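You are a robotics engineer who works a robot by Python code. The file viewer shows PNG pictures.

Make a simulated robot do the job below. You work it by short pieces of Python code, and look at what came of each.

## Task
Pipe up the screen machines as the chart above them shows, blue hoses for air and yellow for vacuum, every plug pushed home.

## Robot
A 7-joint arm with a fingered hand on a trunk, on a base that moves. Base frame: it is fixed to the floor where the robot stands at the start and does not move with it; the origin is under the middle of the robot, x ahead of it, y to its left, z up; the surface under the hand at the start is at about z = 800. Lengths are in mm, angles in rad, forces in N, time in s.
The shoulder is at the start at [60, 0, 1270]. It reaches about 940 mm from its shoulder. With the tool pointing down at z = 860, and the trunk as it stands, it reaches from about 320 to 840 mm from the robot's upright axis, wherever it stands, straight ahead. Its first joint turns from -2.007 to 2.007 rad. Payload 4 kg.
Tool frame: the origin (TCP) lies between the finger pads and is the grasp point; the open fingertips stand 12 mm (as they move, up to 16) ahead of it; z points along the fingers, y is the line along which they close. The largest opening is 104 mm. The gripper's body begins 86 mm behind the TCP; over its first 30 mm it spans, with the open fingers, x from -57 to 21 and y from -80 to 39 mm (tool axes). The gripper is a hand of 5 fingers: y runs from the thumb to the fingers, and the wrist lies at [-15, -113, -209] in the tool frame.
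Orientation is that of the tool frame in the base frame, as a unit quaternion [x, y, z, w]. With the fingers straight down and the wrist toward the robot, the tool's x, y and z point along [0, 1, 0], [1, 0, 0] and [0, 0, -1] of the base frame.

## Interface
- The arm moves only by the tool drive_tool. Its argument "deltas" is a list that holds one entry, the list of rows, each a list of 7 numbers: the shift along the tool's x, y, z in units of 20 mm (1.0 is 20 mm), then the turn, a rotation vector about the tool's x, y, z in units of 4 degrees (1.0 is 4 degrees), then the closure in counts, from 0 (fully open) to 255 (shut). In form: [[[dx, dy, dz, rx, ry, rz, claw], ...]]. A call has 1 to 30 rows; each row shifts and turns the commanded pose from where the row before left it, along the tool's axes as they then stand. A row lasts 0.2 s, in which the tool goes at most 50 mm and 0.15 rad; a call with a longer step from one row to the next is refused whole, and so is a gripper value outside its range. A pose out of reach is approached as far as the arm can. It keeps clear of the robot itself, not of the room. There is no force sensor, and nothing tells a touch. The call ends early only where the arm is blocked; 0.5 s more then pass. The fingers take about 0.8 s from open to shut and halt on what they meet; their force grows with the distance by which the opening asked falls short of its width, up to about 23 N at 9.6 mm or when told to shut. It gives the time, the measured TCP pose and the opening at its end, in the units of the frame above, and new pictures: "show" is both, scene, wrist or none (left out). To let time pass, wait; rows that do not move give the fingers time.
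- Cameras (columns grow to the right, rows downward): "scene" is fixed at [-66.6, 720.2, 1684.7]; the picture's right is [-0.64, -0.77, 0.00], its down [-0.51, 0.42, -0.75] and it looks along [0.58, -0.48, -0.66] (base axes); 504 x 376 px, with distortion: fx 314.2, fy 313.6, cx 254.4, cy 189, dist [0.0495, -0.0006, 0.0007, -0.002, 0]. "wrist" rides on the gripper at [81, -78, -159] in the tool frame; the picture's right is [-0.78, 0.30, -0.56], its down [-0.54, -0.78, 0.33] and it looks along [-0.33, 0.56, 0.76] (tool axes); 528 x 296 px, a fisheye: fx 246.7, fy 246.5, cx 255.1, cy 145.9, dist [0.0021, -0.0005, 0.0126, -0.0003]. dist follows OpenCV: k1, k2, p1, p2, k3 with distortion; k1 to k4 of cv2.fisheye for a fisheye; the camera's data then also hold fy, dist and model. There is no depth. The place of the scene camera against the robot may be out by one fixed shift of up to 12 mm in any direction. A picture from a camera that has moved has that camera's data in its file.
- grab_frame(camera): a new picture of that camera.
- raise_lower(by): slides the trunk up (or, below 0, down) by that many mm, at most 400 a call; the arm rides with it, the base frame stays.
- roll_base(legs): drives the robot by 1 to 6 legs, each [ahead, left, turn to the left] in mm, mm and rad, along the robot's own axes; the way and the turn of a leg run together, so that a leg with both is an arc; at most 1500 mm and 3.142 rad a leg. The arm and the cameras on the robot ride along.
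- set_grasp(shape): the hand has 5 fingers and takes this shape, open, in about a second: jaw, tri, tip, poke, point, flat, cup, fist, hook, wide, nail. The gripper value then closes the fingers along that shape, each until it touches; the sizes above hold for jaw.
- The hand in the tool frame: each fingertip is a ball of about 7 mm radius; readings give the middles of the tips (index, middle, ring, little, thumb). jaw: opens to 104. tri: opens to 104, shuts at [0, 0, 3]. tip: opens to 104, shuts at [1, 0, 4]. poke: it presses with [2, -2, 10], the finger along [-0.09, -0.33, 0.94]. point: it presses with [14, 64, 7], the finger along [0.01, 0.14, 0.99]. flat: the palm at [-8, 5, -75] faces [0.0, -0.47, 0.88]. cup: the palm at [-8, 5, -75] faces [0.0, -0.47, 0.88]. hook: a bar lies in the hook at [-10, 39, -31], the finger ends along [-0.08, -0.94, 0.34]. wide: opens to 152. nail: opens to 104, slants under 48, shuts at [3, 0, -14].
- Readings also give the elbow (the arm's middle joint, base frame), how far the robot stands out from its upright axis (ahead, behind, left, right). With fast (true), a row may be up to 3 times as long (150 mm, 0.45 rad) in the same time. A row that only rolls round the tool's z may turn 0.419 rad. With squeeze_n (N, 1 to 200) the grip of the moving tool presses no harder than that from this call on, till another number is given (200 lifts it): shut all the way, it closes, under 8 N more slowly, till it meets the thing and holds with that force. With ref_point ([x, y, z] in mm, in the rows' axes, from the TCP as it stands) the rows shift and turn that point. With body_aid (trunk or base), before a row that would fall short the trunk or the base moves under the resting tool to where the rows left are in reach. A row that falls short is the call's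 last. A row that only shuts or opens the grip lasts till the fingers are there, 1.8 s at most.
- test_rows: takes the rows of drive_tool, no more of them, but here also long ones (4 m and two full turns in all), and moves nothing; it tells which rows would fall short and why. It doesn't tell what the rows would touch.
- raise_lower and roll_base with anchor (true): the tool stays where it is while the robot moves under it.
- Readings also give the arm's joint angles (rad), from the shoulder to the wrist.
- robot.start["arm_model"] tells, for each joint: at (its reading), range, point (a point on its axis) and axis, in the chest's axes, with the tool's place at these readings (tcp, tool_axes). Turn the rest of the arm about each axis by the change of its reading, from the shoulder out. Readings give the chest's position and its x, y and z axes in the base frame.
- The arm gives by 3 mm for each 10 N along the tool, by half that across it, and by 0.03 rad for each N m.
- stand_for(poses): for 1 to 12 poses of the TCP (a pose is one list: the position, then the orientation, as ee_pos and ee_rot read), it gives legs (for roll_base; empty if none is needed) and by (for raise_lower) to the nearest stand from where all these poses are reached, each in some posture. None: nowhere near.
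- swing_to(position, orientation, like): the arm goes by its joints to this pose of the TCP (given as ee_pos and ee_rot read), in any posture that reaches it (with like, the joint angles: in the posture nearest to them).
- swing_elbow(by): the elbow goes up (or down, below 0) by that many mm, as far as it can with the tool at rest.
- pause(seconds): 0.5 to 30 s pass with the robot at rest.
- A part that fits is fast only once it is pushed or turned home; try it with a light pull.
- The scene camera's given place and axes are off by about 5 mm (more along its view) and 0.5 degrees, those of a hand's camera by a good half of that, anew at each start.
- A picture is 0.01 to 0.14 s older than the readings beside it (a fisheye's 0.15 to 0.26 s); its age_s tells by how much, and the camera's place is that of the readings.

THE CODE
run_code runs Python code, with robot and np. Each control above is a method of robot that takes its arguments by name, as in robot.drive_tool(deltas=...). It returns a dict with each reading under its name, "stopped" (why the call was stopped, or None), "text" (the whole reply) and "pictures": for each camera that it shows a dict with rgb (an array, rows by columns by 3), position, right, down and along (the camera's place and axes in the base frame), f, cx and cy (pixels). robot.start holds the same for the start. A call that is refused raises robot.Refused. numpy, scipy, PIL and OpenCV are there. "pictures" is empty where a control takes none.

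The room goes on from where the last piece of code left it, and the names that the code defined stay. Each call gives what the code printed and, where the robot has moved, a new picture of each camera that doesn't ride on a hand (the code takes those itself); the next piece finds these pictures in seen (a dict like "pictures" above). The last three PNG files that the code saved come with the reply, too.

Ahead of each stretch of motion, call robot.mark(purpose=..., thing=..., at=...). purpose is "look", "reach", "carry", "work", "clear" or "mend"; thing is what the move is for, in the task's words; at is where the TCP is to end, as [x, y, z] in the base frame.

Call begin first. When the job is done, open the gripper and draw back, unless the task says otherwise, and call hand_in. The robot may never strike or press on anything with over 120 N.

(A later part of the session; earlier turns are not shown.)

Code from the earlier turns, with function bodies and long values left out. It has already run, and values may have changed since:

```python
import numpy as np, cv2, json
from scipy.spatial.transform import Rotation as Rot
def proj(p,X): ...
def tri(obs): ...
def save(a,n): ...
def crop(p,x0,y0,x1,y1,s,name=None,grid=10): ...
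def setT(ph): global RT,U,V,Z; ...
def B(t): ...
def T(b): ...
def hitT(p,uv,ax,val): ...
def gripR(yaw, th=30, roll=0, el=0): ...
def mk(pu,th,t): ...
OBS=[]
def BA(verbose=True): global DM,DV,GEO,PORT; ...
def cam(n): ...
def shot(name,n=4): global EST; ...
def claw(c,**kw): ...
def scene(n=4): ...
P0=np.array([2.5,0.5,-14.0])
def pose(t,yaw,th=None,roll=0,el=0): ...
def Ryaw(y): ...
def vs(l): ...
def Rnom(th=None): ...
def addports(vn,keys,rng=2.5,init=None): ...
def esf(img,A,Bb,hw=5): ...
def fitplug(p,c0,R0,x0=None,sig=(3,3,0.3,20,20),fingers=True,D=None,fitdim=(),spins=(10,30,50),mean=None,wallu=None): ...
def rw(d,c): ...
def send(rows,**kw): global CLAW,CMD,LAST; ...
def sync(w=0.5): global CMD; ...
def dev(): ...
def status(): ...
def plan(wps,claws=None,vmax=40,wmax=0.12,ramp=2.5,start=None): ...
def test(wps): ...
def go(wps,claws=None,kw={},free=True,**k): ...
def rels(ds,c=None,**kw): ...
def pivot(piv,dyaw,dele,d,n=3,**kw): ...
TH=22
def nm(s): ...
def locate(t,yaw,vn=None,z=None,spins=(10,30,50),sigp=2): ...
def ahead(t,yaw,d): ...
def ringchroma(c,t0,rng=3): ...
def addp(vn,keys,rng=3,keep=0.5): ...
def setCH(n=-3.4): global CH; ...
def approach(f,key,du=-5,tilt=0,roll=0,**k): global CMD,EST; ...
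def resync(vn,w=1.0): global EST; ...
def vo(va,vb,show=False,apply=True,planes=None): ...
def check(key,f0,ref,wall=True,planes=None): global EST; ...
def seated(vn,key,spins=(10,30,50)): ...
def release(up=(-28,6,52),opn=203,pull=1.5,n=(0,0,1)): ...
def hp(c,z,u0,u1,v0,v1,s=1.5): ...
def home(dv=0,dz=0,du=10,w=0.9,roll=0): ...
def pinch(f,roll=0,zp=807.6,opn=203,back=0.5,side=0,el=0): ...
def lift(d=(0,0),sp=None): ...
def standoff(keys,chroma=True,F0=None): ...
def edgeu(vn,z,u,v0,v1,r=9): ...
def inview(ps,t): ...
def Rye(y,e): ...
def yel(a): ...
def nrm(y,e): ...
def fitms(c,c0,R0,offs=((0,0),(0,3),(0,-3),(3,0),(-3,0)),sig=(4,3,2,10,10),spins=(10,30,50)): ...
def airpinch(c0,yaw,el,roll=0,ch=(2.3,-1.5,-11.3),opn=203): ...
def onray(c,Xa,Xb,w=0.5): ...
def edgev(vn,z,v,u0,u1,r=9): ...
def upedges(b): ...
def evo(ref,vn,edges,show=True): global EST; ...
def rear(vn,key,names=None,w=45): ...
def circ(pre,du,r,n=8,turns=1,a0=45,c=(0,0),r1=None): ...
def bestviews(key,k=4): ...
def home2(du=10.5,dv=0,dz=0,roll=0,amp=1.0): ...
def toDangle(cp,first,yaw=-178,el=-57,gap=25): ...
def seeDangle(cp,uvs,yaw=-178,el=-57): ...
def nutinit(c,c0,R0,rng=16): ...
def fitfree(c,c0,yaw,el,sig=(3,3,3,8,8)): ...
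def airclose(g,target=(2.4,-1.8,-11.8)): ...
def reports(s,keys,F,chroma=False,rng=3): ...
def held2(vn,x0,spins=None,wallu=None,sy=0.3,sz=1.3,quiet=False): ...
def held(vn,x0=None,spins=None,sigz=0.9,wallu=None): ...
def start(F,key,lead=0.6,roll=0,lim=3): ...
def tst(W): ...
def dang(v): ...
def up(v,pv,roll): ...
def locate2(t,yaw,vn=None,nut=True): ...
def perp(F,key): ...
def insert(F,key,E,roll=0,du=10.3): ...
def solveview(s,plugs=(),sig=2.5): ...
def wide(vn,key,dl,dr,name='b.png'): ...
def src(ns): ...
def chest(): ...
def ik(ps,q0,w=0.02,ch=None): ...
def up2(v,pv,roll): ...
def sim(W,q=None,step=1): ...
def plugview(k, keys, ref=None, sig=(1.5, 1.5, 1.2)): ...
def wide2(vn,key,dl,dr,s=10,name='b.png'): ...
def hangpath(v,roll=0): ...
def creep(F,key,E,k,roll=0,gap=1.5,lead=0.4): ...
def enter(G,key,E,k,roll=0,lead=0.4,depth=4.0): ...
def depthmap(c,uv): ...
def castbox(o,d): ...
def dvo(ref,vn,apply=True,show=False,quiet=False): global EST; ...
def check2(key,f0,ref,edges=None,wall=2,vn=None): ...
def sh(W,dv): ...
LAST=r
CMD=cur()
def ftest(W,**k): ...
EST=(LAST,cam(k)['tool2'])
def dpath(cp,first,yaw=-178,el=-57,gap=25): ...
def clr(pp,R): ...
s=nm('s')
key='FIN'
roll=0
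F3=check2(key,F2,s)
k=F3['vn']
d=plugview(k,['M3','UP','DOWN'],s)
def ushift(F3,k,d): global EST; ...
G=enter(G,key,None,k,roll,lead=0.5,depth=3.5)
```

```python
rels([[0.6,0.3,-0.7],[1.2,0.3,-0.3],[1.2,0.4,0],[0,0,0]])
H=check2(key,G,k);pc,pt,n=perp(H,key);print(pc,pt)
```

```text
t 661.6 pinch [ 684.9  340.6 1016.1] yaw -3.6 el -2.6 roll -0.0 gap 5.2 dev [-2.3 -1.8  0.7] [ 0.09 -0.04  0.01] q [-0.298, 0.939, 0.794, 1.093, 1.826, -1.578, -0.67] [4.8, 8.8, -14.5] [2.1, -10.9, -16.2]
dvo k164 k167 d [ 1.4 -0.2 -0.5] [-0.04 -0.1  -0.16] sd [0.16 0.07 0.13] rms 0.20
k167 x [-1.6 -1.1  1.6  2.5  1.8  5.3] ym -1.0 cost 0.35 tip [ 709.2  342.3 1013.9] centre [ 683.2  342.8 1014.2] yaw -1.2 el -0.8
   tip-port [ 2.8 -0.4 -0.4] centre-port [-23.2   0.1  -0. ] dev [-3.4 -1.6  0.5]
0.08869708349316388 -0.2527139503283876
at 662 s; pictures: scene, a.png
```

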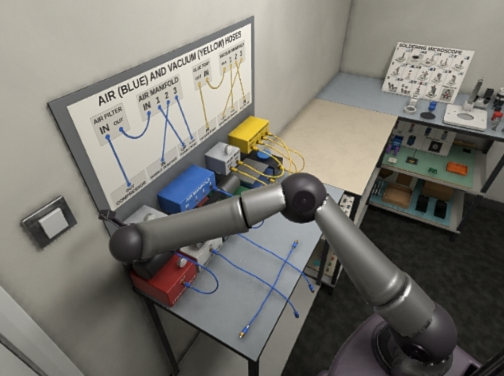

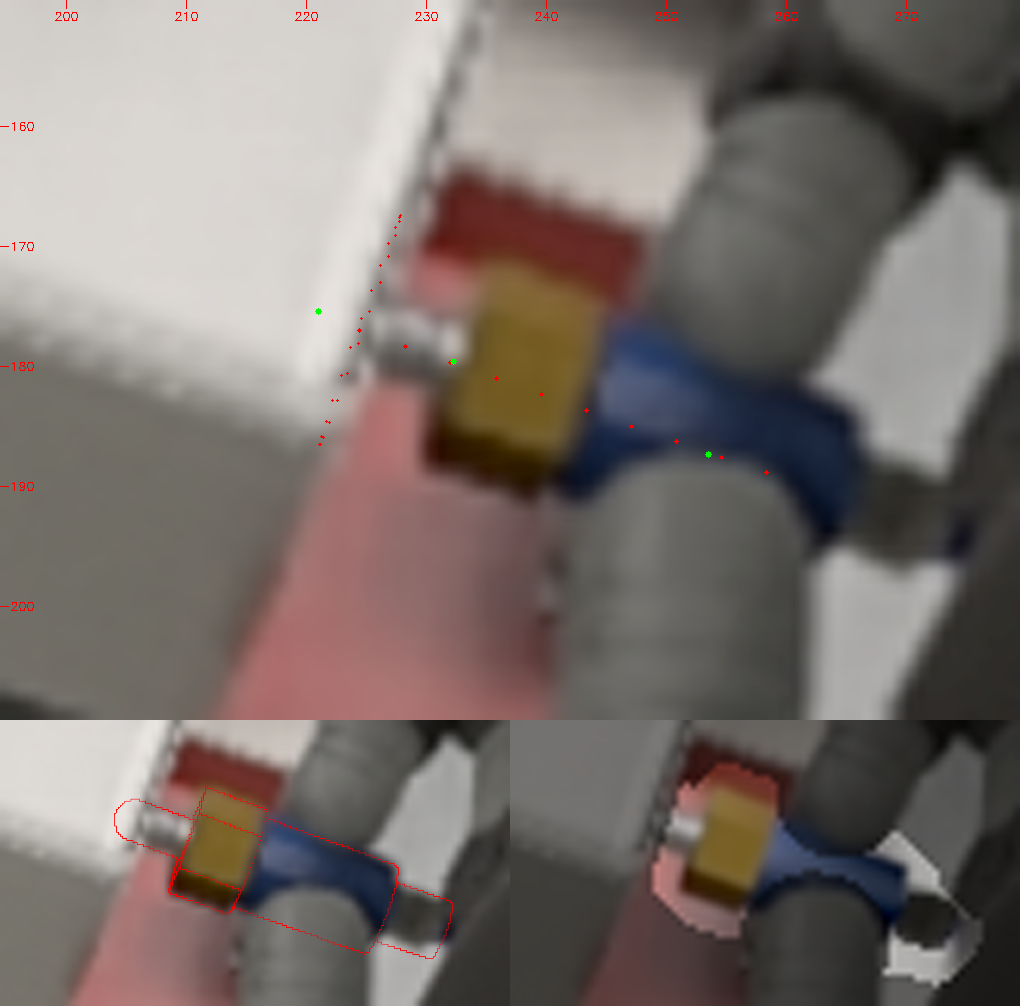

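```python
home2(8.6,-0.6,0,roll)
H=check2(key,H,k);vn=H['vn'];print(perp(H,key)[:2])
d=plugview(vn,['M3','UP','DOWN'],s)
wide2(vn,key,25,25,s=14)
```

```text
t 663.9 pinch [ 690.   342.1 1016.2] yaw -3.6 el -2.4 roll 0.1 gap 5.6 dev [-5.8 -1.   0.8] [ 0.17 -0.19  0.04] q [-0.312, 0.958, 0.789, 1.051, 1.819, -1.583, -0.689] [4.8, 8.8, -14.5] [2.1, -10.9, -16.2]
dvo k164 k168 d [ 2.7 -0.6 -0.1] [-0.05 -0.07 -0.14] sd [0.17 0.07 0.15] rms 0.25
k168 x [-2.6 -1.4  1.8  1.4  0.9  4.1] ym -1.0 cost 0.40 tip [ 715.   342.1 1014.3] centre [ 689.   343.2 1015.1] yaw -2.4 el -1.7
   tip-port [ 8.7 -0.6  0.1] centre-port [-17.3   0.4   0.8] dev [-5.2 -1.6  1.1]
(0.04160815494468005, -0.6260221141919747)
k168 M3 centre-port [-18.8   0.7   0.1] [-1.8  0.7  0.1 -3.   0.4 -1.3] cost 1.08
s163 M3 centre-port [-17.2  -1.3  -0. ] [-0.2 -1.3 -0.  -1.  -0.3 25.5] cost 0.39
k168 UP centre-port [-17.1   1.   -0. ] [-0.1  1.  -0.   0.8 -0.  10. ] cost 0.41
s163 UP centre-port [-16.5   0.1  -0. ] [ 0.5  0.1 -0.  -0.7  0.2 15.7] cost 0.29
k168 DOWN centre-port [-17.9   0.2  -0. ] [-0.9  0.2 -0.   0.  -0.1 49.8] cost 0.41
s163 DOWN centre-port [-16.9   0.    0. ] [ 0.1  0.   0.  -0.4  0.1 34.6] cost 0.27
shift [ 1.2 -0.   0.7] res [-0.9 -0.7  0.9 -0.   0.1  0.7] sd [0.3 0.9 0.7]
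at 664 s; pictures: scene, a.png, b.png
```

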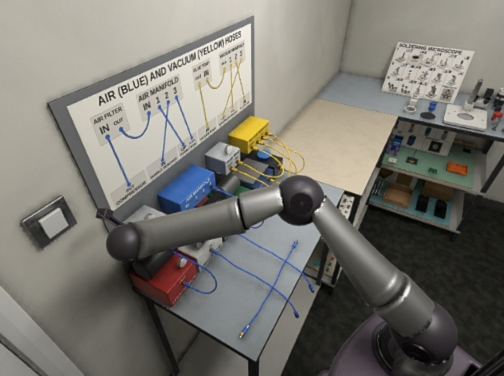

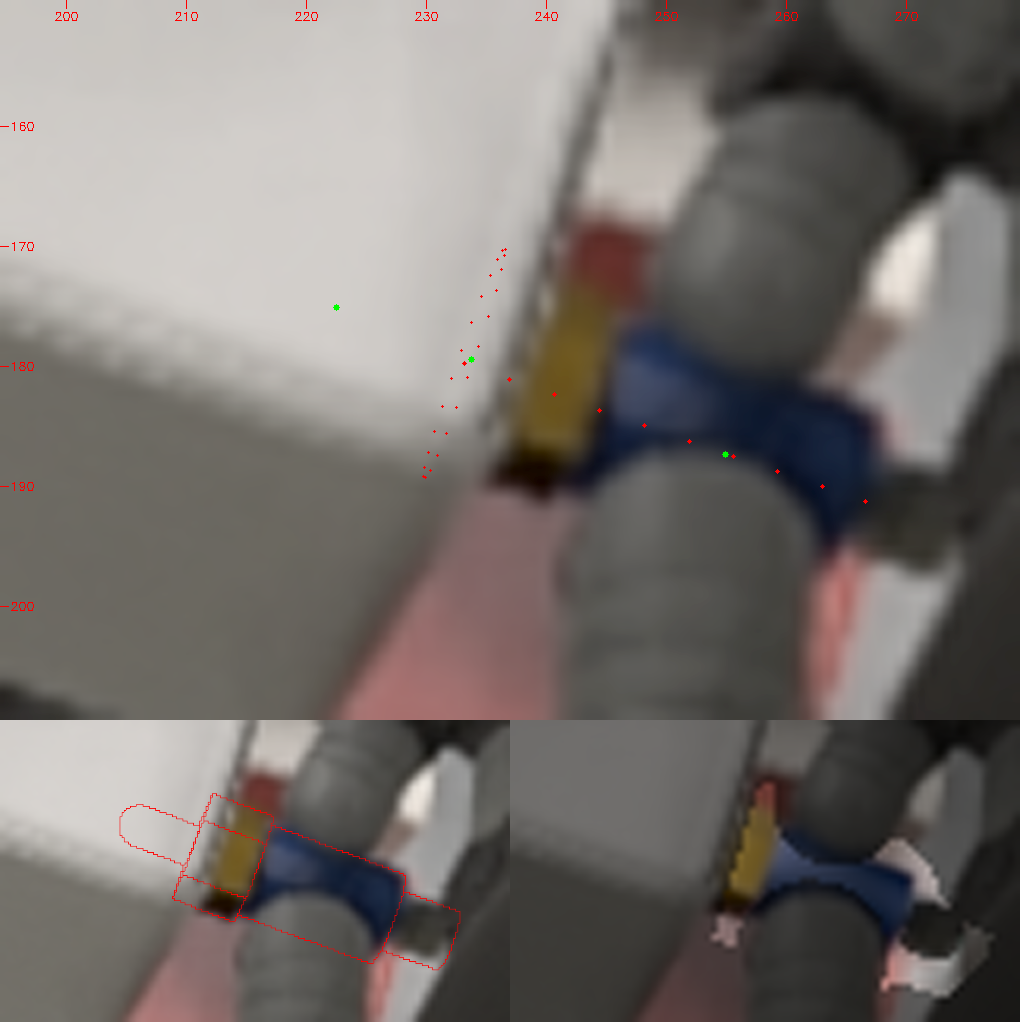

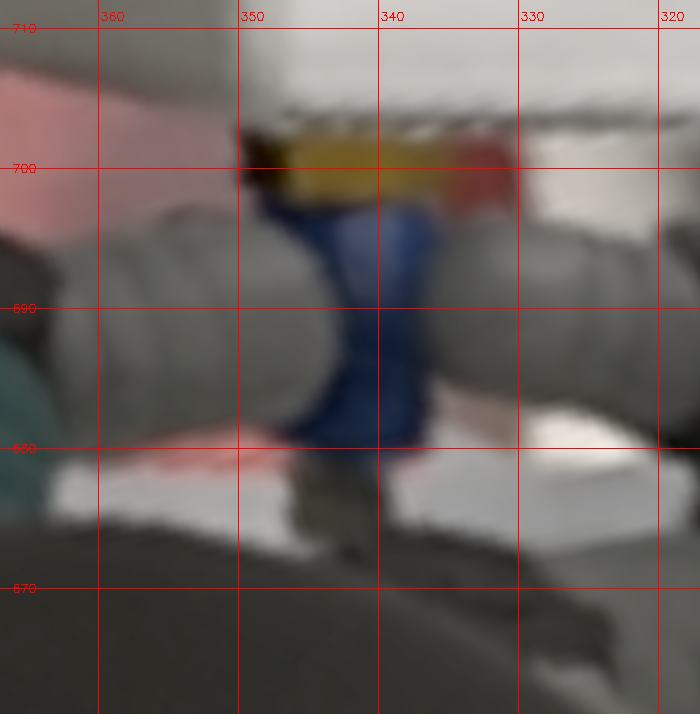

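```python
mk('clear','blue hose plug in air filter IN',[654,348,1068])
release(up=(-36,6,52),opn=208,pull=2.0)
vn=nm('r');p=shot(vn);crop(p,0,0,528,296,3,'b.png',grid=20)
k_=addports(vn,['FOUT'],rng=4);solveview(vn,['BUB','UP','DOWN','M3'])
g_=seated(vn,'FIN');save(vs([g_['img'],k_]),'a.png')
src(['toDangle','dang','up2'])
```

```text
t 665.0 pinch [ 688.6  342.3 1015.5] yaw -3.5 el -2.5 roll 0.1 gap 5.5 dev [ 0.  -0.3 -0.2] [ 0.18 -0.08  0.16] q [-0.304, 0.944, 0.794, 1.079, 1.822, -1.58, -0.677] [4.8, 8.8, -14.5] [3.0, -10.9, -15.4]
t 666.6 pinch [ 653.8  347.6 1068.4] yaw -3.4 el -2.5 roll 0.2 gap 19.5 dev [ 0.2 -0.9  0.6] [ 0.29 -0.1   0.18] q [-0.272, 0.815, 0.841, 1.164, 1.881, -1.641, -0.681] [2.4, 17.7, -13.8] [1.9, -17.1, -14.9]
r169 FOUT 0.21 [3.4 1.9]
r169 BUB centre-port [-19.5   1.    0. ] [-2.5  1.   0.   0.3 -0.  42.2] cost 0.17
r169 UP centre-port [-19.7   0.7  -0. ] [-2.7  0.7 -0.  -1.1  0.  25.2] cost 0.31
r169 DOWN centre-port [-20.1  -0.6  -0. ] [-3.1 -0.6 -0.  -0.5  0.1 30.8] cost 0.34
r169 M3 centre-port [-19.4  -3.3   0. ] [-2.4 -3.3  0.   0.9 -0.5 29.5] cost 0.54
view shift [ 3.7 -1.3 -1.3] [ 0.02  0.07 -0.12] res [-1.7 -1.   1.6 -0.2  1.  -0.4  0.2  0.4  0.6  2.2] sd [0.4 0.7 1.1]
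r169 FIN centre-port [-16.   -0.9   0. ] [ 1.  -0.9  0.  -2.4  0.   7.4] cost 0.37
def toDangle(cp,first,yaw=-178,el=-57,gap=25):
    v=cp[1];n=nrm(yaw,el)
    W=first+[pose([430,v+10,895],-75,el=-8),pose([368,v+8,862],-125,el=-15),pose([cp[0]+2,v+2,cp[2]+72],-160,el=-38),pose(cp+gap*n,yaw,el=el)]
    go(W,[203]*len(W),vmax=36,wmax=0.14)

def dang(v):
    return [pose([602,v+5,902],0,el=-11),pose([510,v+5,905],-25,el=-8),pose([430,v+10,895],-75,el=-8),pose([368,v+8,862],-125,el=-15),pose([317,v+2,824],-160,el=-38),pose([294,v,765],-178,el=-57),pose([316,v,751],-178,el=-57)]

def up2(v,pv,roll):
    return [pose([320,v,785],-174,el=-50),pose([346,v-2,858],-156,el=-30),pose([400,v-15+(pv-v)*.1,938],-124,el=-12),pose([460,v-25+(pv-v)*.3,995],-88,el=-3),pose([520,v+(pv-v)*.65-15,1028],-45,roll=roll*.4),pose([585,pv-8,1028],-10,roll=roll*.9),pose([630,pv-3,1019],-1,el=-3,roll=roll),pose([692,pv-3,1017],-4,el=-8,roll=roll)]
at 667 s; pictures: scene, b.png, a.png
```

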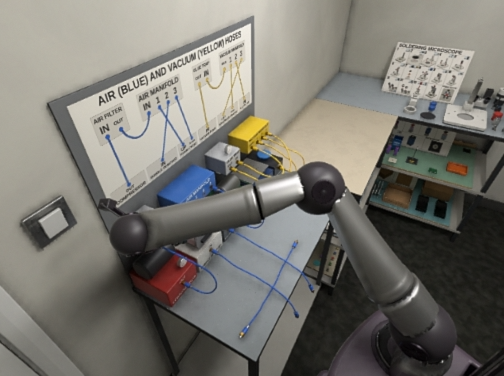

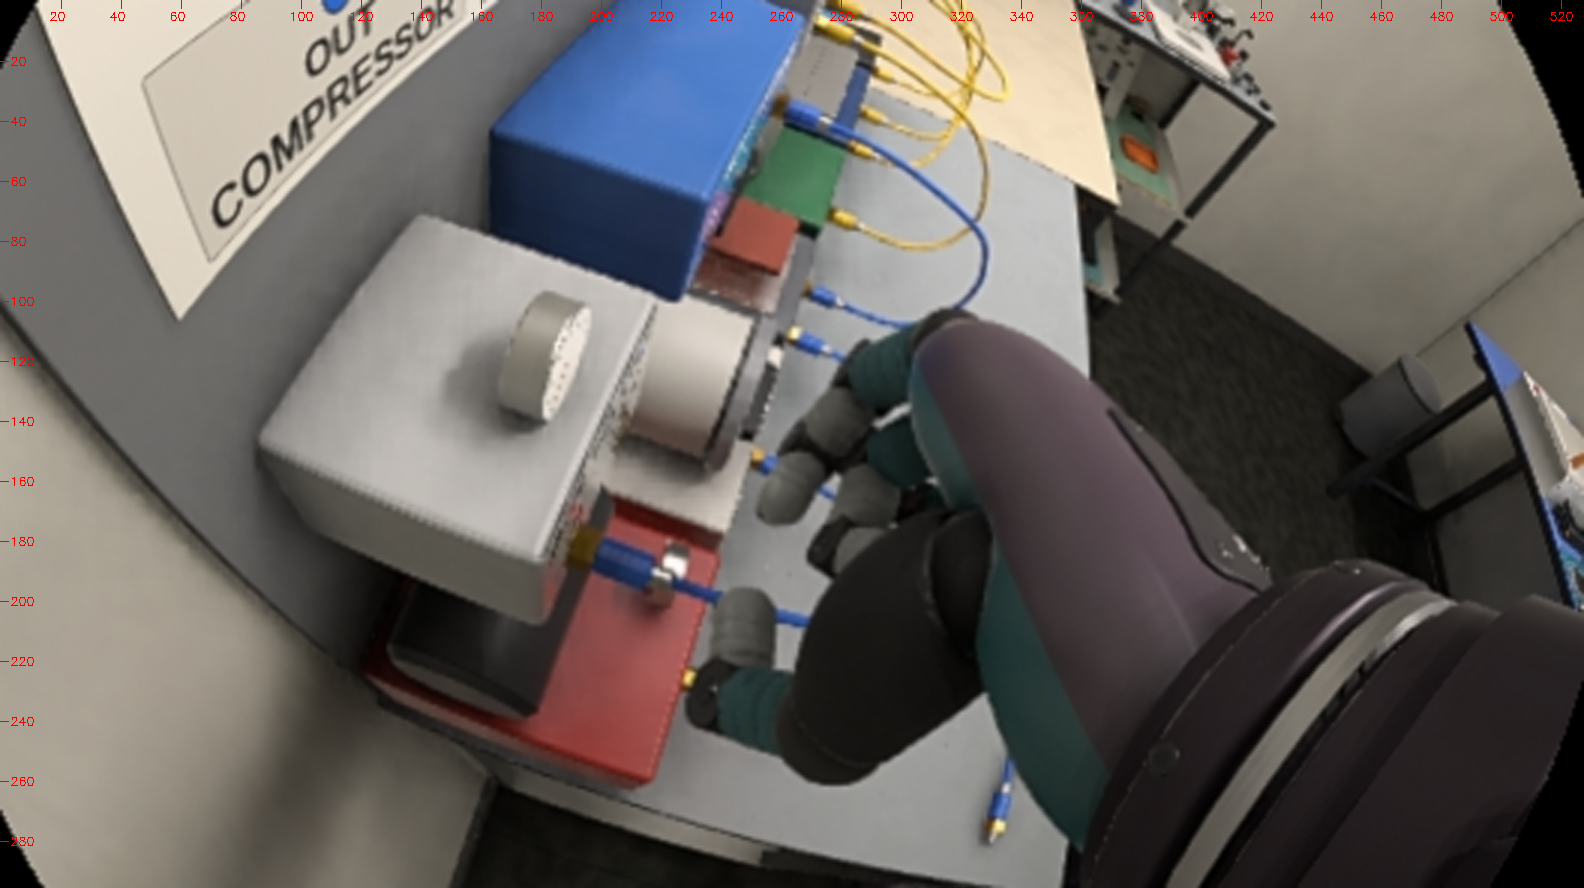

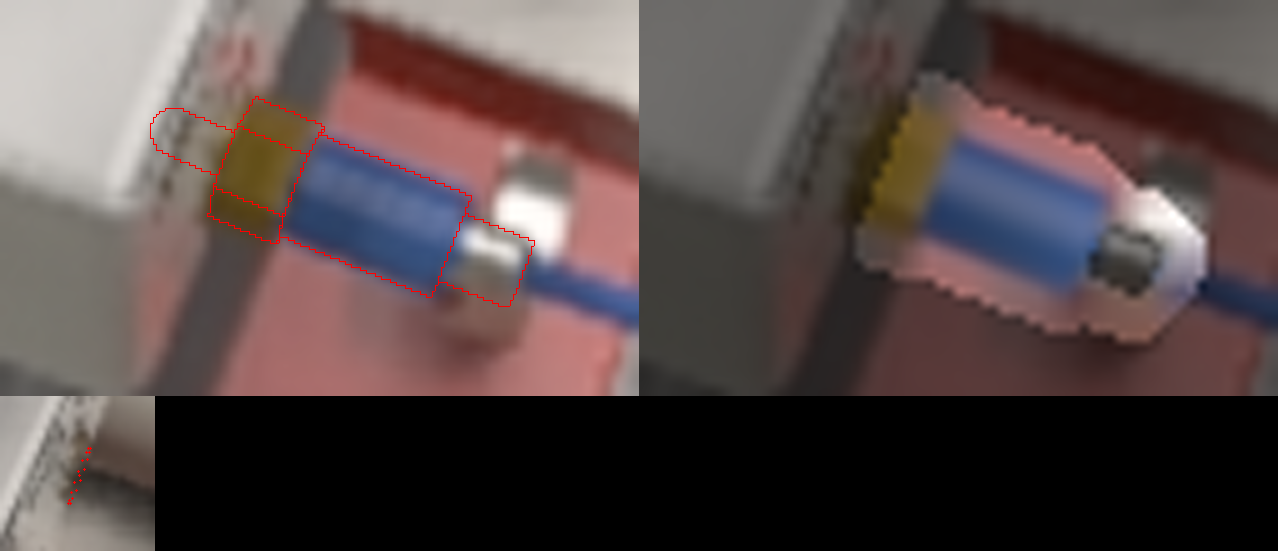

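```python
OBS[:]=[o for o in OBS if o[0]!=vn];solveview(vn,['BUB','UP','DOWN','M3']);g_=seated(vn,'FIN')
p=scene(8);crop(p,230,225,330,345,9,'a.png',grid=5)
```

```text
r169 BUB centre-port [-19.5   1.    0. ] [-2.5  1.   0.   0.3 -0.  42.2] cost 0.17
r169 UP centre-port [-19.7   0.7  -0. ] [-2.7  0.7 -0.  -1.1  0.  25.2] cost 0.31
r169 DOWN centre-port [-20.1  -0.6  -0. ] [-3.1 -0.6 -0.  -0.5  0.1 30.8] cost 0.34
r169 M3 centre-port [-19.4  -3.3   0. ] [-2.4 -3.3  0.   0.9 -0.5 29.5] cost 0.54
view shift [ 2.  -2.2 -2.7] [-0.01  0.01  0.03] res [ 0.4 -0.4  0.3 -0.7 -0.3 -0.  -0.6  0.9] sd [0.6 1.2 1.2]
r169 FIN centre-port [-17.8  -1.2   0.1] [-0.8 -1.2  0.1 -1.6  0.   8.9] cost 0.39
at 667 s; pictures: a.png
```

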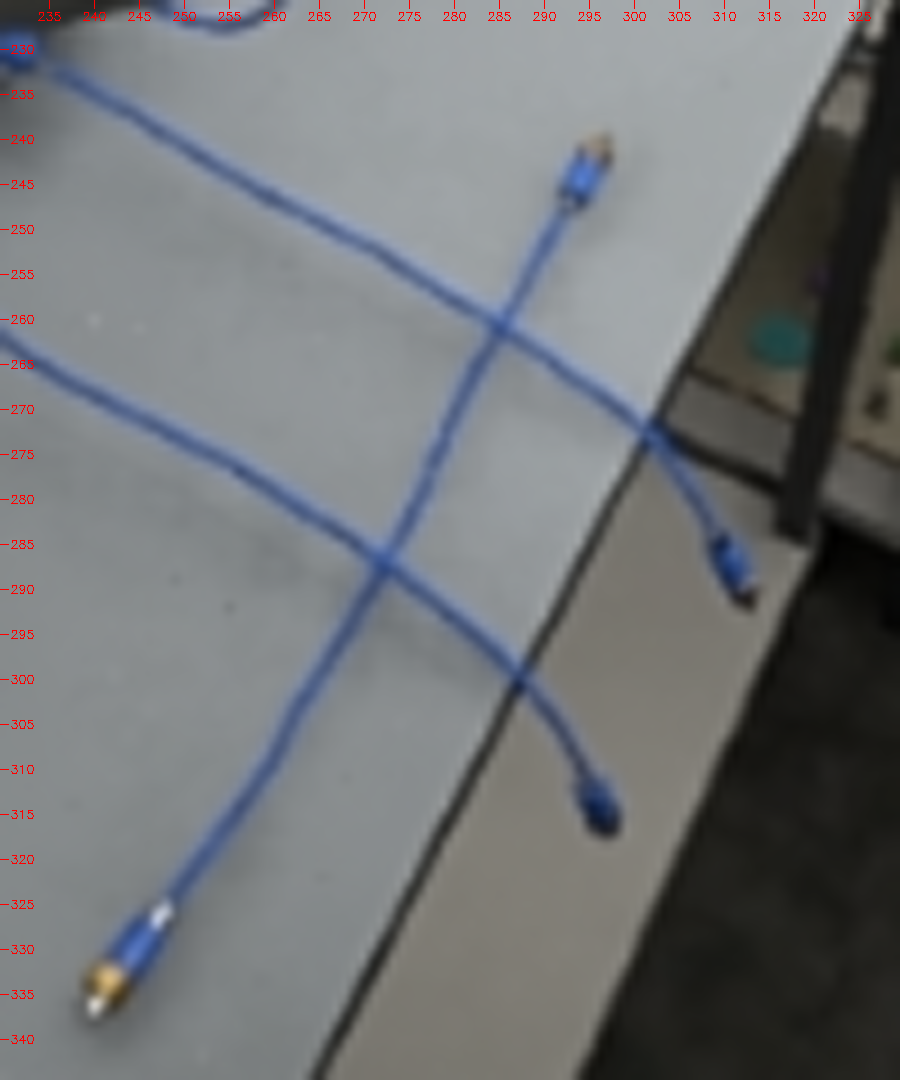

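```python
ec=hitT(p,(287.2,300),2,803);cp=hitT(p,(296,313.8),1,ec[1]);print(ec.round(1),cp.round(1))
c1=cam('m159');X,e=tri([(p,(296,313.8)),(c1,(123.5,255))]);print(T(X).round(1),e)
ecU=hitT(p,(301.5,272),2,803);cpU=hitT(p,(310.7,287),1,ecU[1]);print(ecU.round(1),cpU.round(1))
cp=T(X);v=cp[1]
first=[pose([585,300,1062],-10,el=-4),pose([495,v+35,960],-42,el=-8)]
W=first+[pose([430,v+10,895],-75,el=-8),pose([368,v+8,862],-125,el=-15),pose([cp[0]+2,v+2,cp[2]+72],-160,el=-38),pose(cp+25*nrm(-178,-57),-178,el=-57)]
print(ftest(W,vmax=36,wmax=0.14))
```

```text
[354.4 208.  803. ] [321.3 208.  751.2]
[323.6 202.7 741.6] [array([-0.3, -0.3]), array([-0.4, -1.3])]
[355.   95.6 803. ] [316.5  95.6 745.2]
ok
at 667 s; pictures: scene
```

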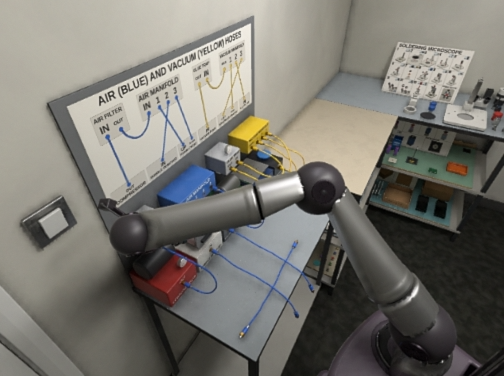

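```python
fb=fitfree(c1,X,-178,-62)
print(proj(p,fb['c']))
```

```text
init 0.2 [-4  0] fit [322.6 201.5 741.7] [-169.2  -76.3] cost 0.61 [0.6 0.2 0.6 0.6 0.7 1.5]
[296.20921599 313.35899324]
at 667 s; pictures: a.png
```

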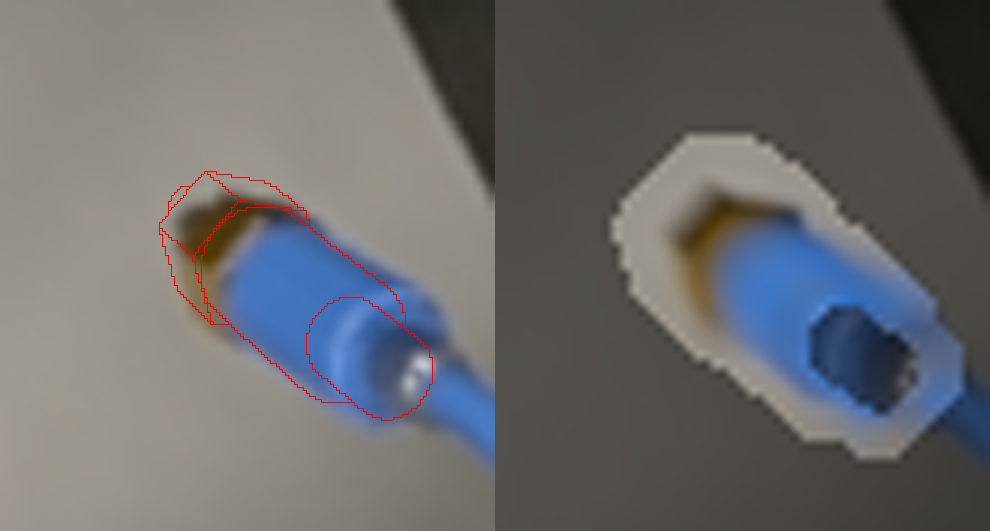

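```python
fb=fitplug(c1,X,Rye(-175,-68),sig=(3,3,3,8,8),spins=(10,30,50));print(T(fb['c']).round(1),np.round(yel(fb['a']),1),fb['cost']);save(fb['img'],'b.png')
cp=T(fb['c'])*0.5+T(X)*0.5;v=cp[1];el0=-64
W=first+[pose([430,v+10,895],-75,el=-8),pose([368,v+8,862],-125,el=-15),pose([cp[0]-4,v+2,cp[2]+76],-160,el=-40),pose(cp+25*nrm(-178,el0),-178,el=el0)]
print(ftest(W,vmax=36,wmax=0.14))
Wn=W+[pose(cp,-178,el=-68)]+up2(v,114.5,-20)[:5]
print(ftest(Wn,vmax=36,wmax=0.14))
```

```text
[324.2 202.5 746.7] [-152.9  -72.2] 0.3269144332018219
ok
ok
at 667 s; pictures: scene, b.png
```

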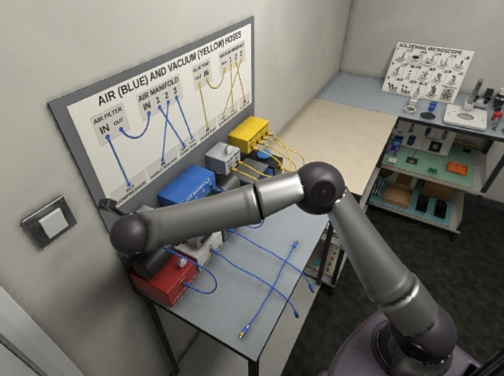

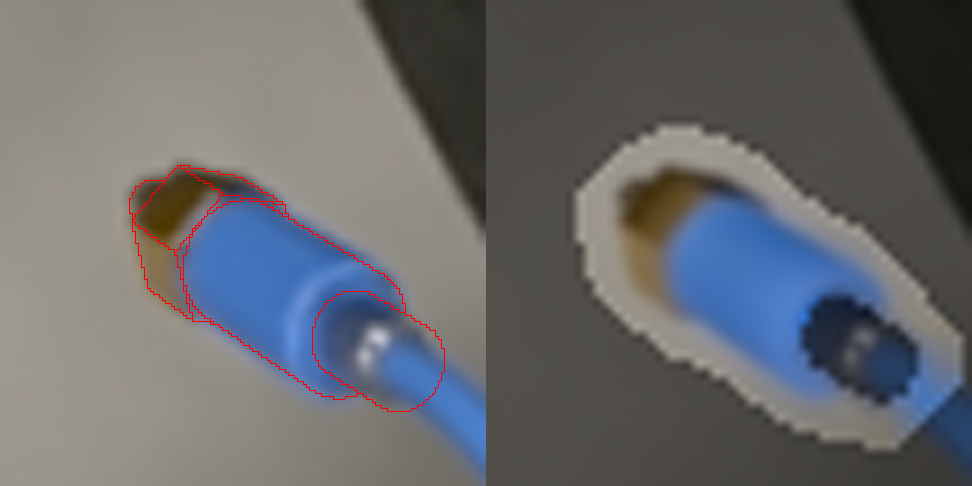

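```python
el0=-66
W=first+[pose([430,v+10,895],-75,el=-8),pose([368,v+8,862],-125,el=-15),pose([cp[0]-6,v+2,cp[2]+76],-158,el=-41),pose(cp+26*nrm(-172,el0),-172,el=el0)]
mk('reach','blue bubble remover hose, loose plug',cp)
go(W,[203]*len(W),vmax=36,wmax=0.14)
vn=nm('h');c=shot(vn,6);f2=fitfree(c,B(cp),-165,-70);crop(c,0,0,528,296,3,'b.png',grid=20)
```

```text
t 673.9 pinch [299.  198.3 755.2] yaw -171.6 el -65.8 roll 0.1 gap 20.2 dev [-1.4 -1.   0.4] [-0.1   0.21  0.2 ] q [1.644, 1.564, 0.92, 2.267, 2.297, -0.524, 0.634] [2.4, 17.7, -13.8] [2.2, -17.9, -14.6]
init 0.28 [3 2] fit [321.4 201.2 749.1] [-151.2  -67.9] cost 0.20 [0.1 0.1 0.4 0.3 0.6 1.3]
at 674 s; pictures: scene, a.png, b.png
```

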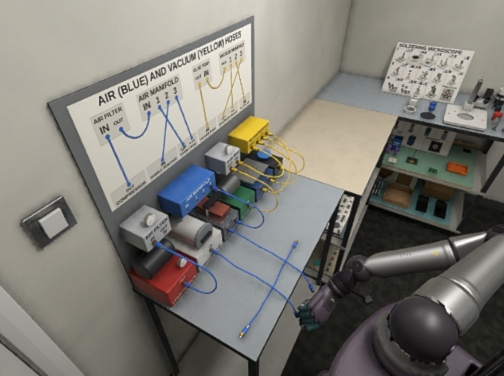

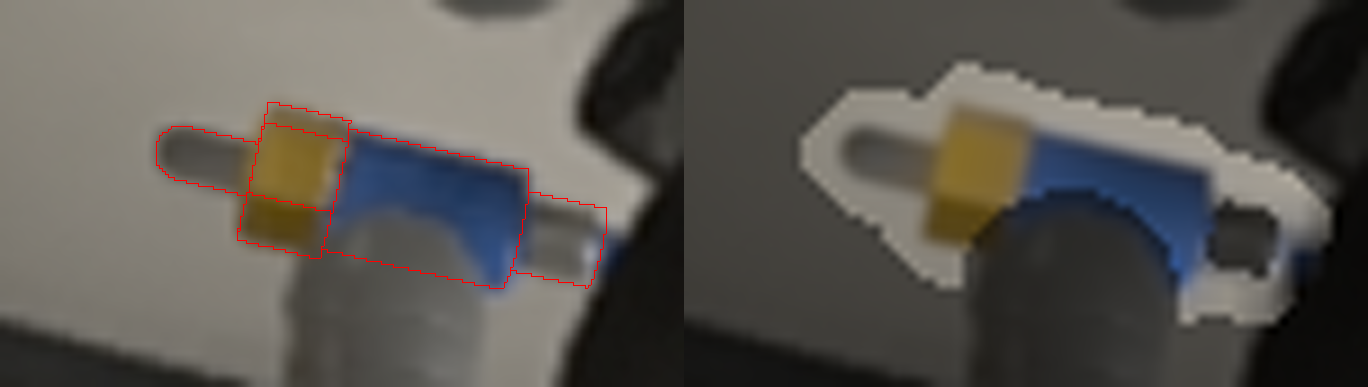

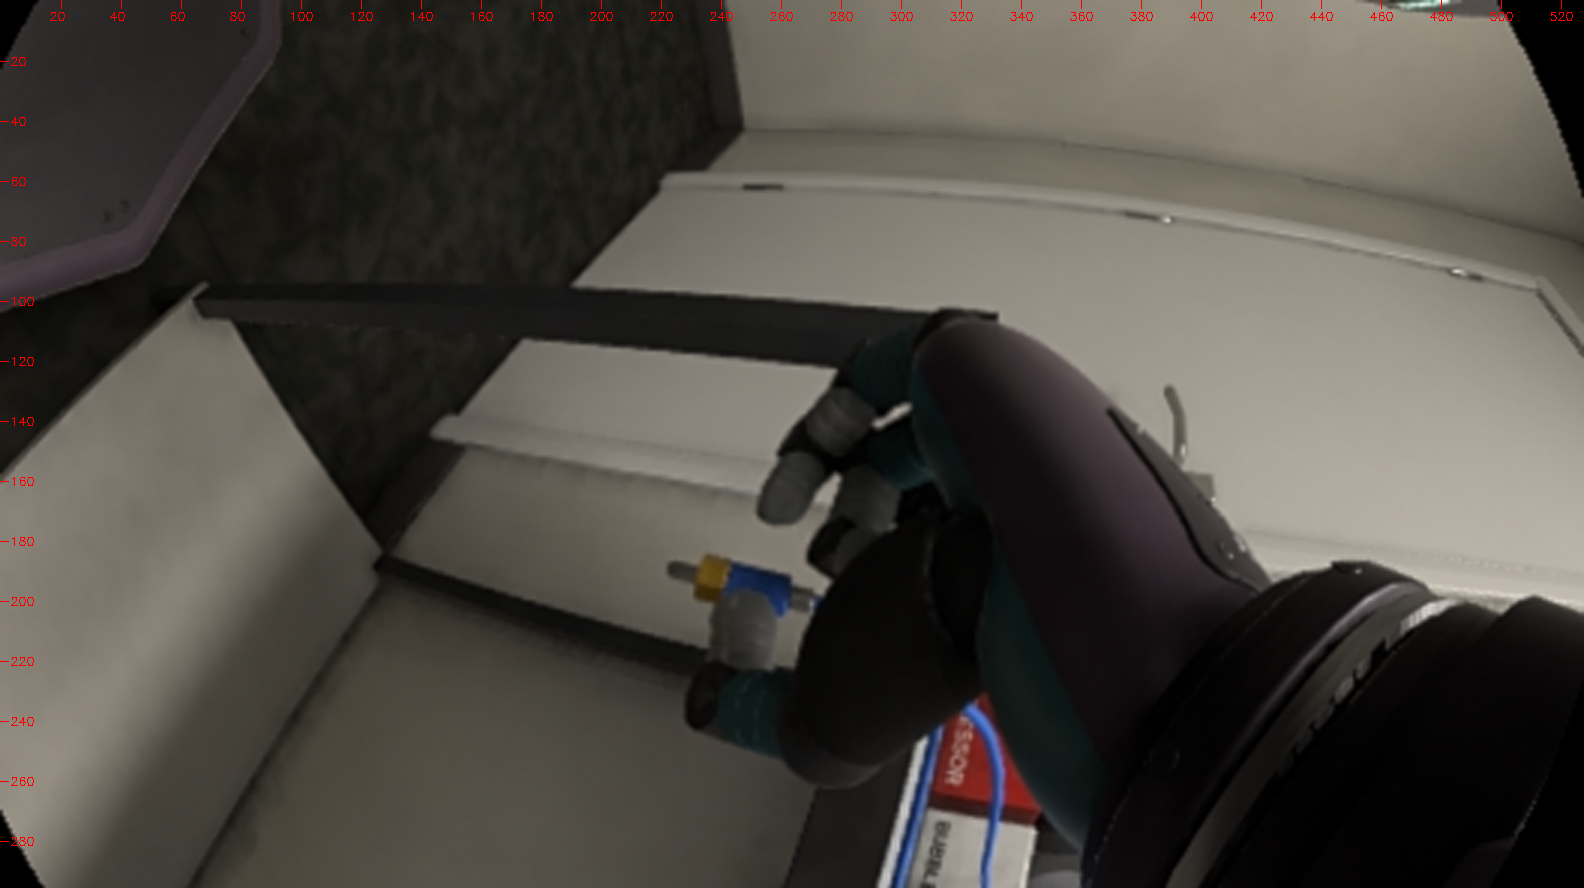

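```python
def bestroll(yaw,el):
    rs=np.arange(-30,31,2);return rs[np.argmin([Rot.from_matrix(CMD[1].T@gripR(yaw,TH,r,el)).magnitude() for r in rs])]
r_=bestroll(-156,-68);print(r_)
airpinch(f2['c'],-156,-68,roll=r_,ch=(2.3,-1.5,-11.3))
vn=nm('g');c=shot(vn,6);g=fitfree(c,f2['c'],-153,-68)
tp,tR=c['tool2'];print((tR.T@(g['c']-tp)).round(1),(Rnom().T@tR.T@g['a']).round(2))
```

```text
14
t 675.2 pinch [320.2 202.2 751.9] yaw -156.1 el -68.0 roll 5.3 gap 20.2 dev [ 1.2 -0.7  1.3] [-0.05 -0.05 -0.28] q [1.55, 1.555, 0.915, 2.267, 2.22, -0.428, 0.646] [2.4, 17.7, -13.8] [2.2, -17.9, -14.6]
init 0.3 [0 2] fit [320.7 199.8 750.7] [-151.3  -70.3] cost 0.21 [0.1 0.1 0.3 0.3 0.9 0.9]
[  3.7  -1.8 -13. ] [ 1.    0.02 -0.05]
at 675 s; pictures: scene, a.png
```

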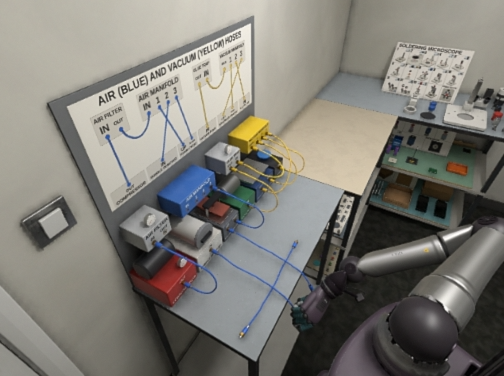

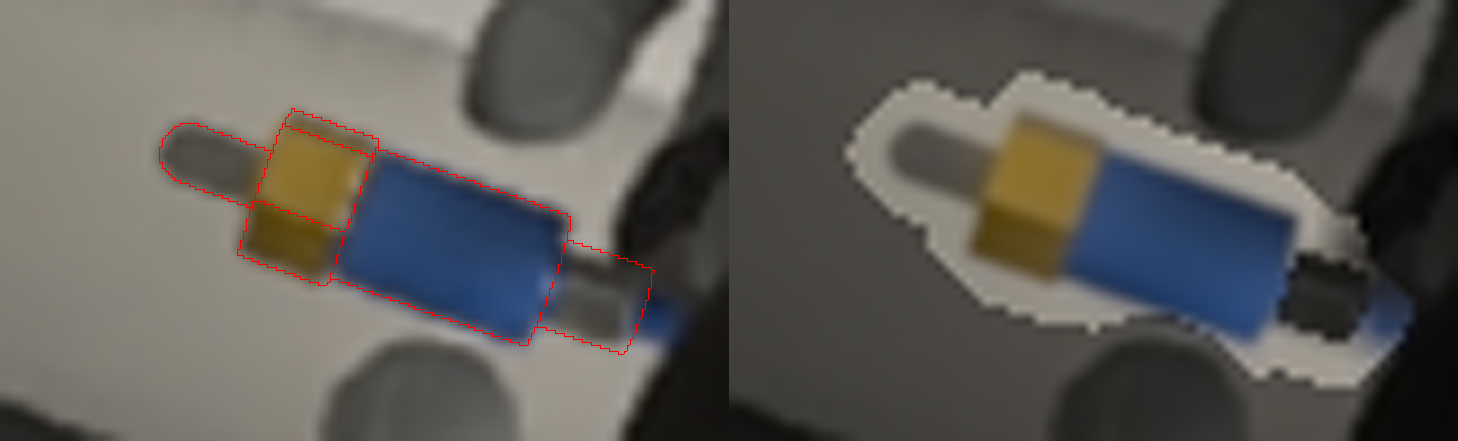

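```python
F=airclose(g,target=(2.8,-1.8,-12.2))
sync(1.0);v=200;pv=T(PORT['M2'])[1];roll=-20
W=up2(v,pv,roll)[:5]+[pose([585,pv-4,1026],-10,el=-2,roll=roll*.9),pose([630,pv-2,1018],-1,el=-4,roll=roll)]
W[0]=pose([321,v,785],-165,el=-54,roll=6)
print(ftest(W,vmax=28,wmax=0.12,ramp=3),len(plan(W,vmax=28,wmax=0.12,ramp=3)[0]))
for w in W: print(T(w[0]+w[1]@P0).round(0),np.round(yel(w[1]@Rnom()[:,0]),0))
```

```text
shift [-1.2 -0.2 -0.1]
t 676.3 pinch [318.3 203.4 751.1] yaw -156.1 el -68.0 roll 5.3 gap 16.5 dev [0.6 0.7 0.6] [-0.05 -0.05 -0.28] q [1.553, 1.555, 0.913, 2.269, 2.22, -0.429, 0.642] [3.9, 14.3, -15.0] [3.2, -15.2, -15.8]
t 677.4 pinch [318.4 203.2 751.1] yaw -156.1 el -68.0 roll 5.3 gap 7.8 dev [0.7 0.5 0.6] [-0.05 -0.05 -0.28] q [1.553, 1.555, 0.913, 2.269, 2.22, -0.429, 0.642] [4.3, 9.3, -13.6] [3.6, -13.0, -15.0]
c172 x [-0.2 -0.1  0.5  3.8 -0.1 25.8] ym -0.2 cost 0.52 tip [313.  194.9 725.4] centre [321.4 200.5 749.3] yaw -146.5 el -67.0
ok 34
[321. 200. 785.] [-165.  -54.]
[346. 198. 858.] [-156.  -30.]
[400. 176. 938.] [-124.  -12.]
[460. 149. 995.] [-88.  -3.]
[ 520.  129. 1028.] [-45.   0.]
[ 585.  111. 1026.] [-10.  -2.]
[ 630.  113. 1018.] [-1. -4.]
at 677 s; pictures: scene, a.png
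```

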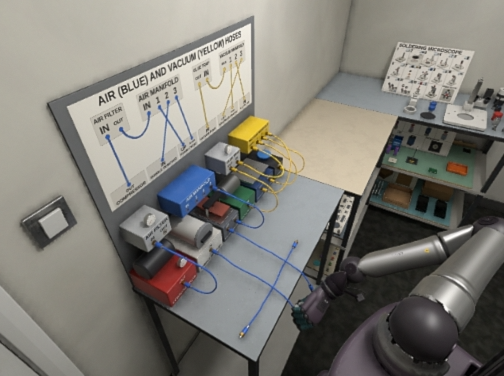

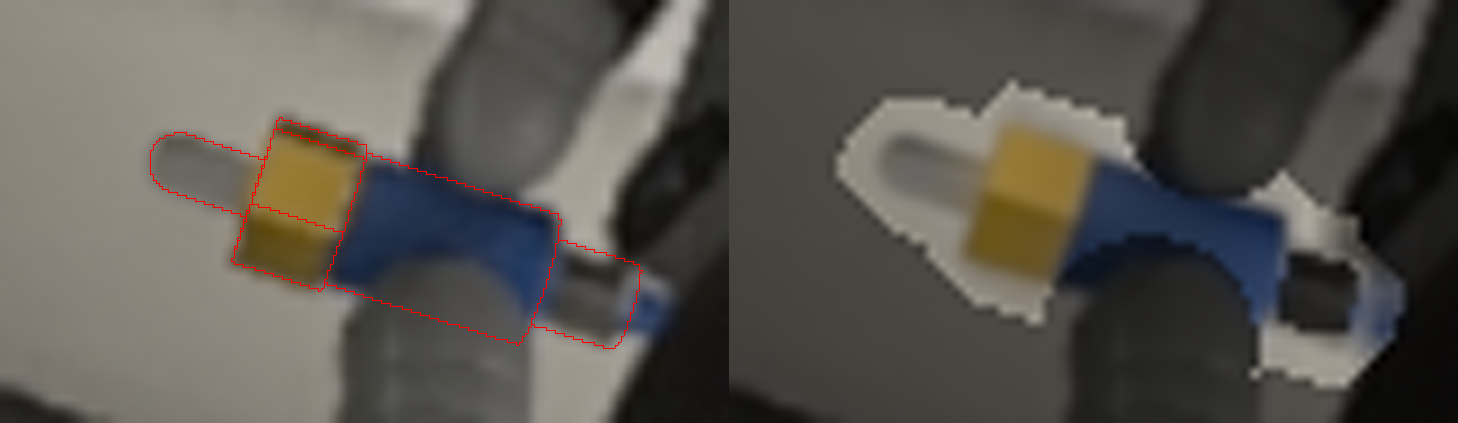

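```python
key='M2'
print(len(plan(W,vmax=31,wmax=0.14,ramp=3)[0]))
mk('carry','blue hose plug to air manifold 2',[630,pv-2,1018])
claw(255,squeeze_n=20)
assert LAST['finger_gap']>3
go(W,[255]*len(W),kw=dict(squeeze_n=20),vmax=31,wmax=0.14,ramp=3)
print(LAST['finger_gap'])
s=nm('s');p=shot(s,6);crop(p,0,0,528,296,3,'b.png',grid=20)
k_=addp(s,['MIN','M1','M2'],rng=3,keep=0.7);save(k_,'a.png')
```

```text
29
t 678.2 pinch [318.3 203.3 751.1] yaw -156.1 el -68.0 roll 5.3 gap 5.1 dev [-0.2  0.2  0.2] [ 0.02  0.08 -0.01] q [1.553, 1.555, 0.913, 2.269, 2.22, -0.429, 0.642] [2.6, 9.1, -12.9] [2.7, -11.4, -15.6]
t 685.5 pinch [ 629.9  112.7 1018.5] yaw -1.0 el -4.0 roll -20.2 gap 5.2 dev [-0.1  0.1  0.5] [-0.23  0.04  0.05] q [0.103, 0.759, 0.717, 1.539, 1.534, -1.388, -0.735] [4.1, 8.1, -14.1] [2.7, -11.4, -15.6]
5.2
s173 MIN 0.66 [2.9 0.3]; M1 0.80 [3.2 0.2]; M2 0.75 [ 2.1 -0.3]
at 685 s; pictures: scene, b.png, a.png
```

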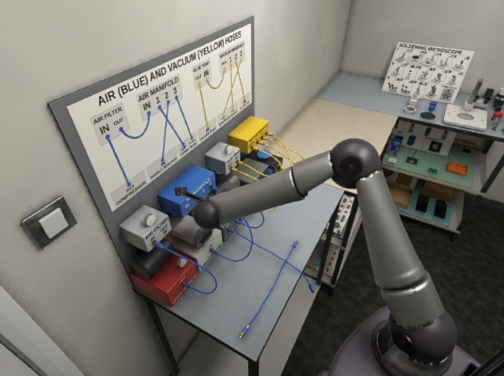

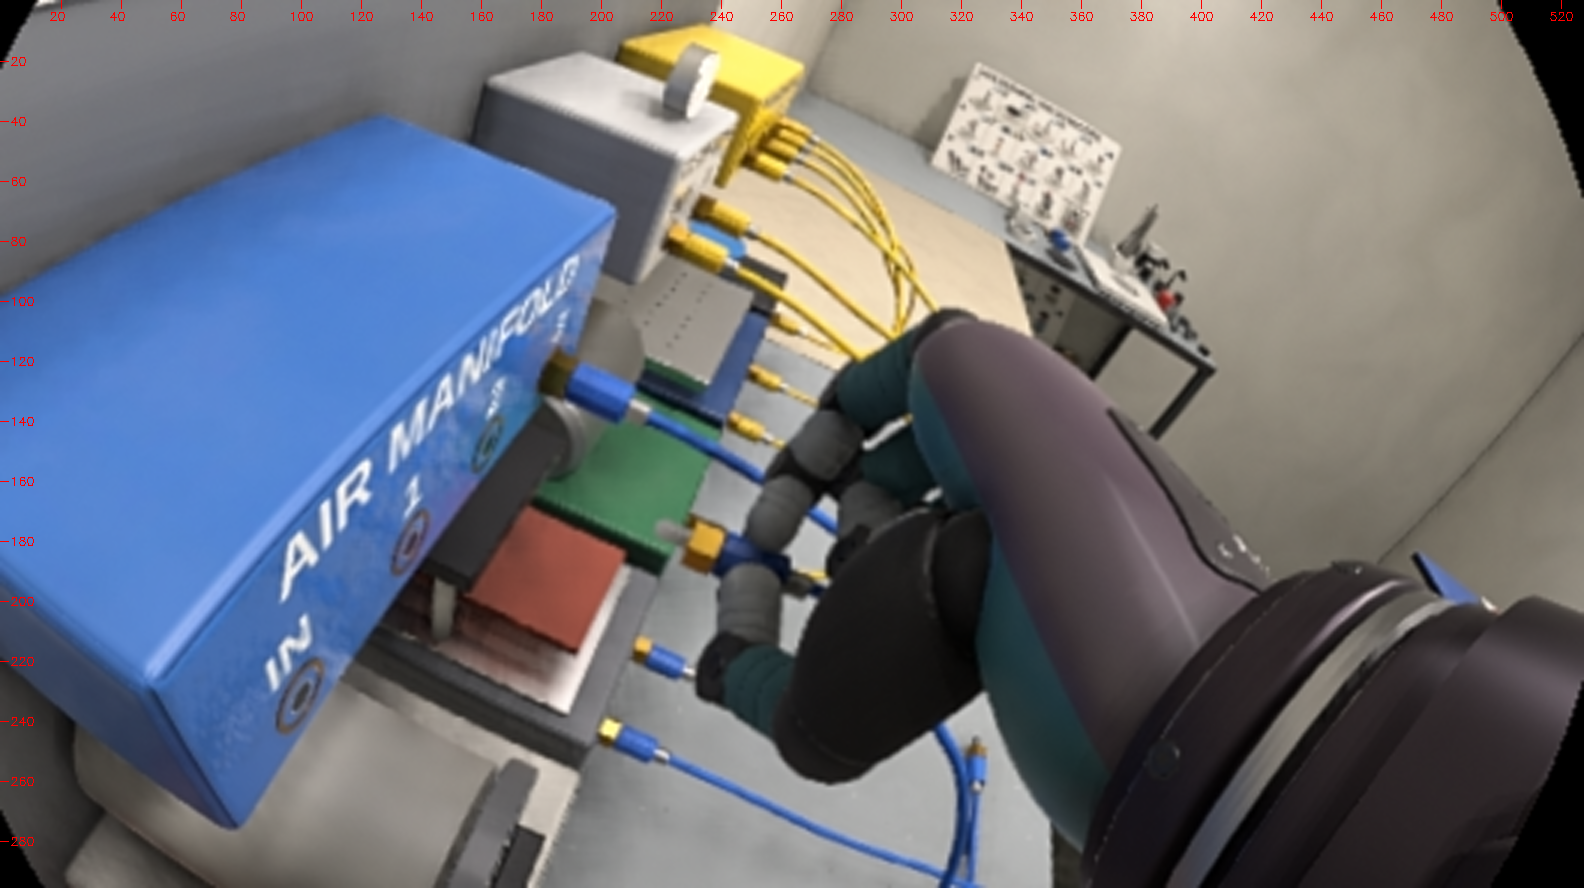

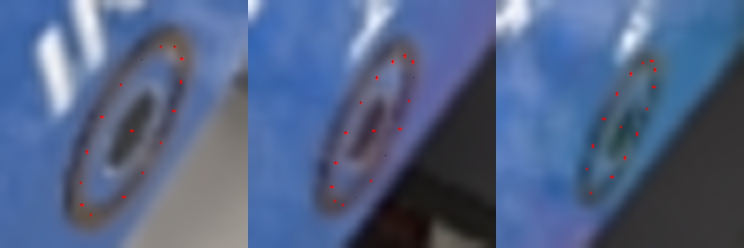

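```python
k_=addp(s,['MIN','M1','M2'],rng=4,keep=0.85)
solveview(s,['M3','UP','DOWN','TOUT','TIN'])
F2=held(s,F['x'],spins=(10,30,50));save(vs([F2['img'],k_]),'a.png');resync(s)
for kk in ['MIN','M1','M2','M3']: print(kk,T(PORT[kk]).round(1))
c=cam(s)
for o in OBS:
    if o[0]==s: print(o[1],(o[2]-proj(c,PORT[o[1]])).round(2),(hitT(c,o[2],0,T(PORT[o[1]])[0])-T(PORT[o[1]])).round(1))
```

```text
s173 MIN 0.66 [2.9 0.3]; M1 0.80 [3.2 0.2]; M2 0.75 [ 2.1 -0.3]
s173 M3 centre-port [-18.5  -1.    0.2] [-1.5 -1.   0.2  0.6 -0.2 28.7] cost 0.47
s173 UP centre-port [-17.7   0.4  -0. ] [-0.7  0.4 -0.  -2.1 -0.4 17.4] cost 0.37
s173 DOWN centre-port [-17.7   0.2  -0. ] [-0.7  0.2 -0.  -1.4  0.1 31.7] cost 0.20
s173 TOUT centre-port [-19.5   0.6   0.2] [-2.5  0.6  0.2 -1.3 -0.4 -2.4] cost 0.75
s173 TIN centre-port [-18.4  -0.8   0. ] [-1.4 -0.8  0.  -0.7  0.7 25.9] cost 0.59
view shift [1.3 0.8 0.1] [-0.07  0.1   0.  ] res [-0.5 -0.4 -1.2 -0.2 -0.1  0.7 -0.   1.1  1.6 -0.8  1.3 -0.5 -1.1 -1.   0.3  0.6] sd [0.3 0.3 0.4]
s173 x [ 0.9  0.   0.7  0.7  3.  22.3] ym -0.3 cost 0.56 tip [ 658.8  115.3 1014.3] centre [ 632.8  115.  1015. ] yaw 0.8 el -1.5
MIN [ 706.3  196.7 1014.2]
M1 [ 706.3  152.7 1014.2]
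M2 [ 706.3  114.6 1014.2]
M3 [ 706.3   76.6 1014.2]
MIN [0.31 0.23] [ 0.  -0.2 -0.6]
M1 [0.9  0.18] [ 0.  -1.3 -1.6]
M2 [ 0.1  -0.46] [ 0.  -0.   0.5]
at 685 s; pictures: a.png
```

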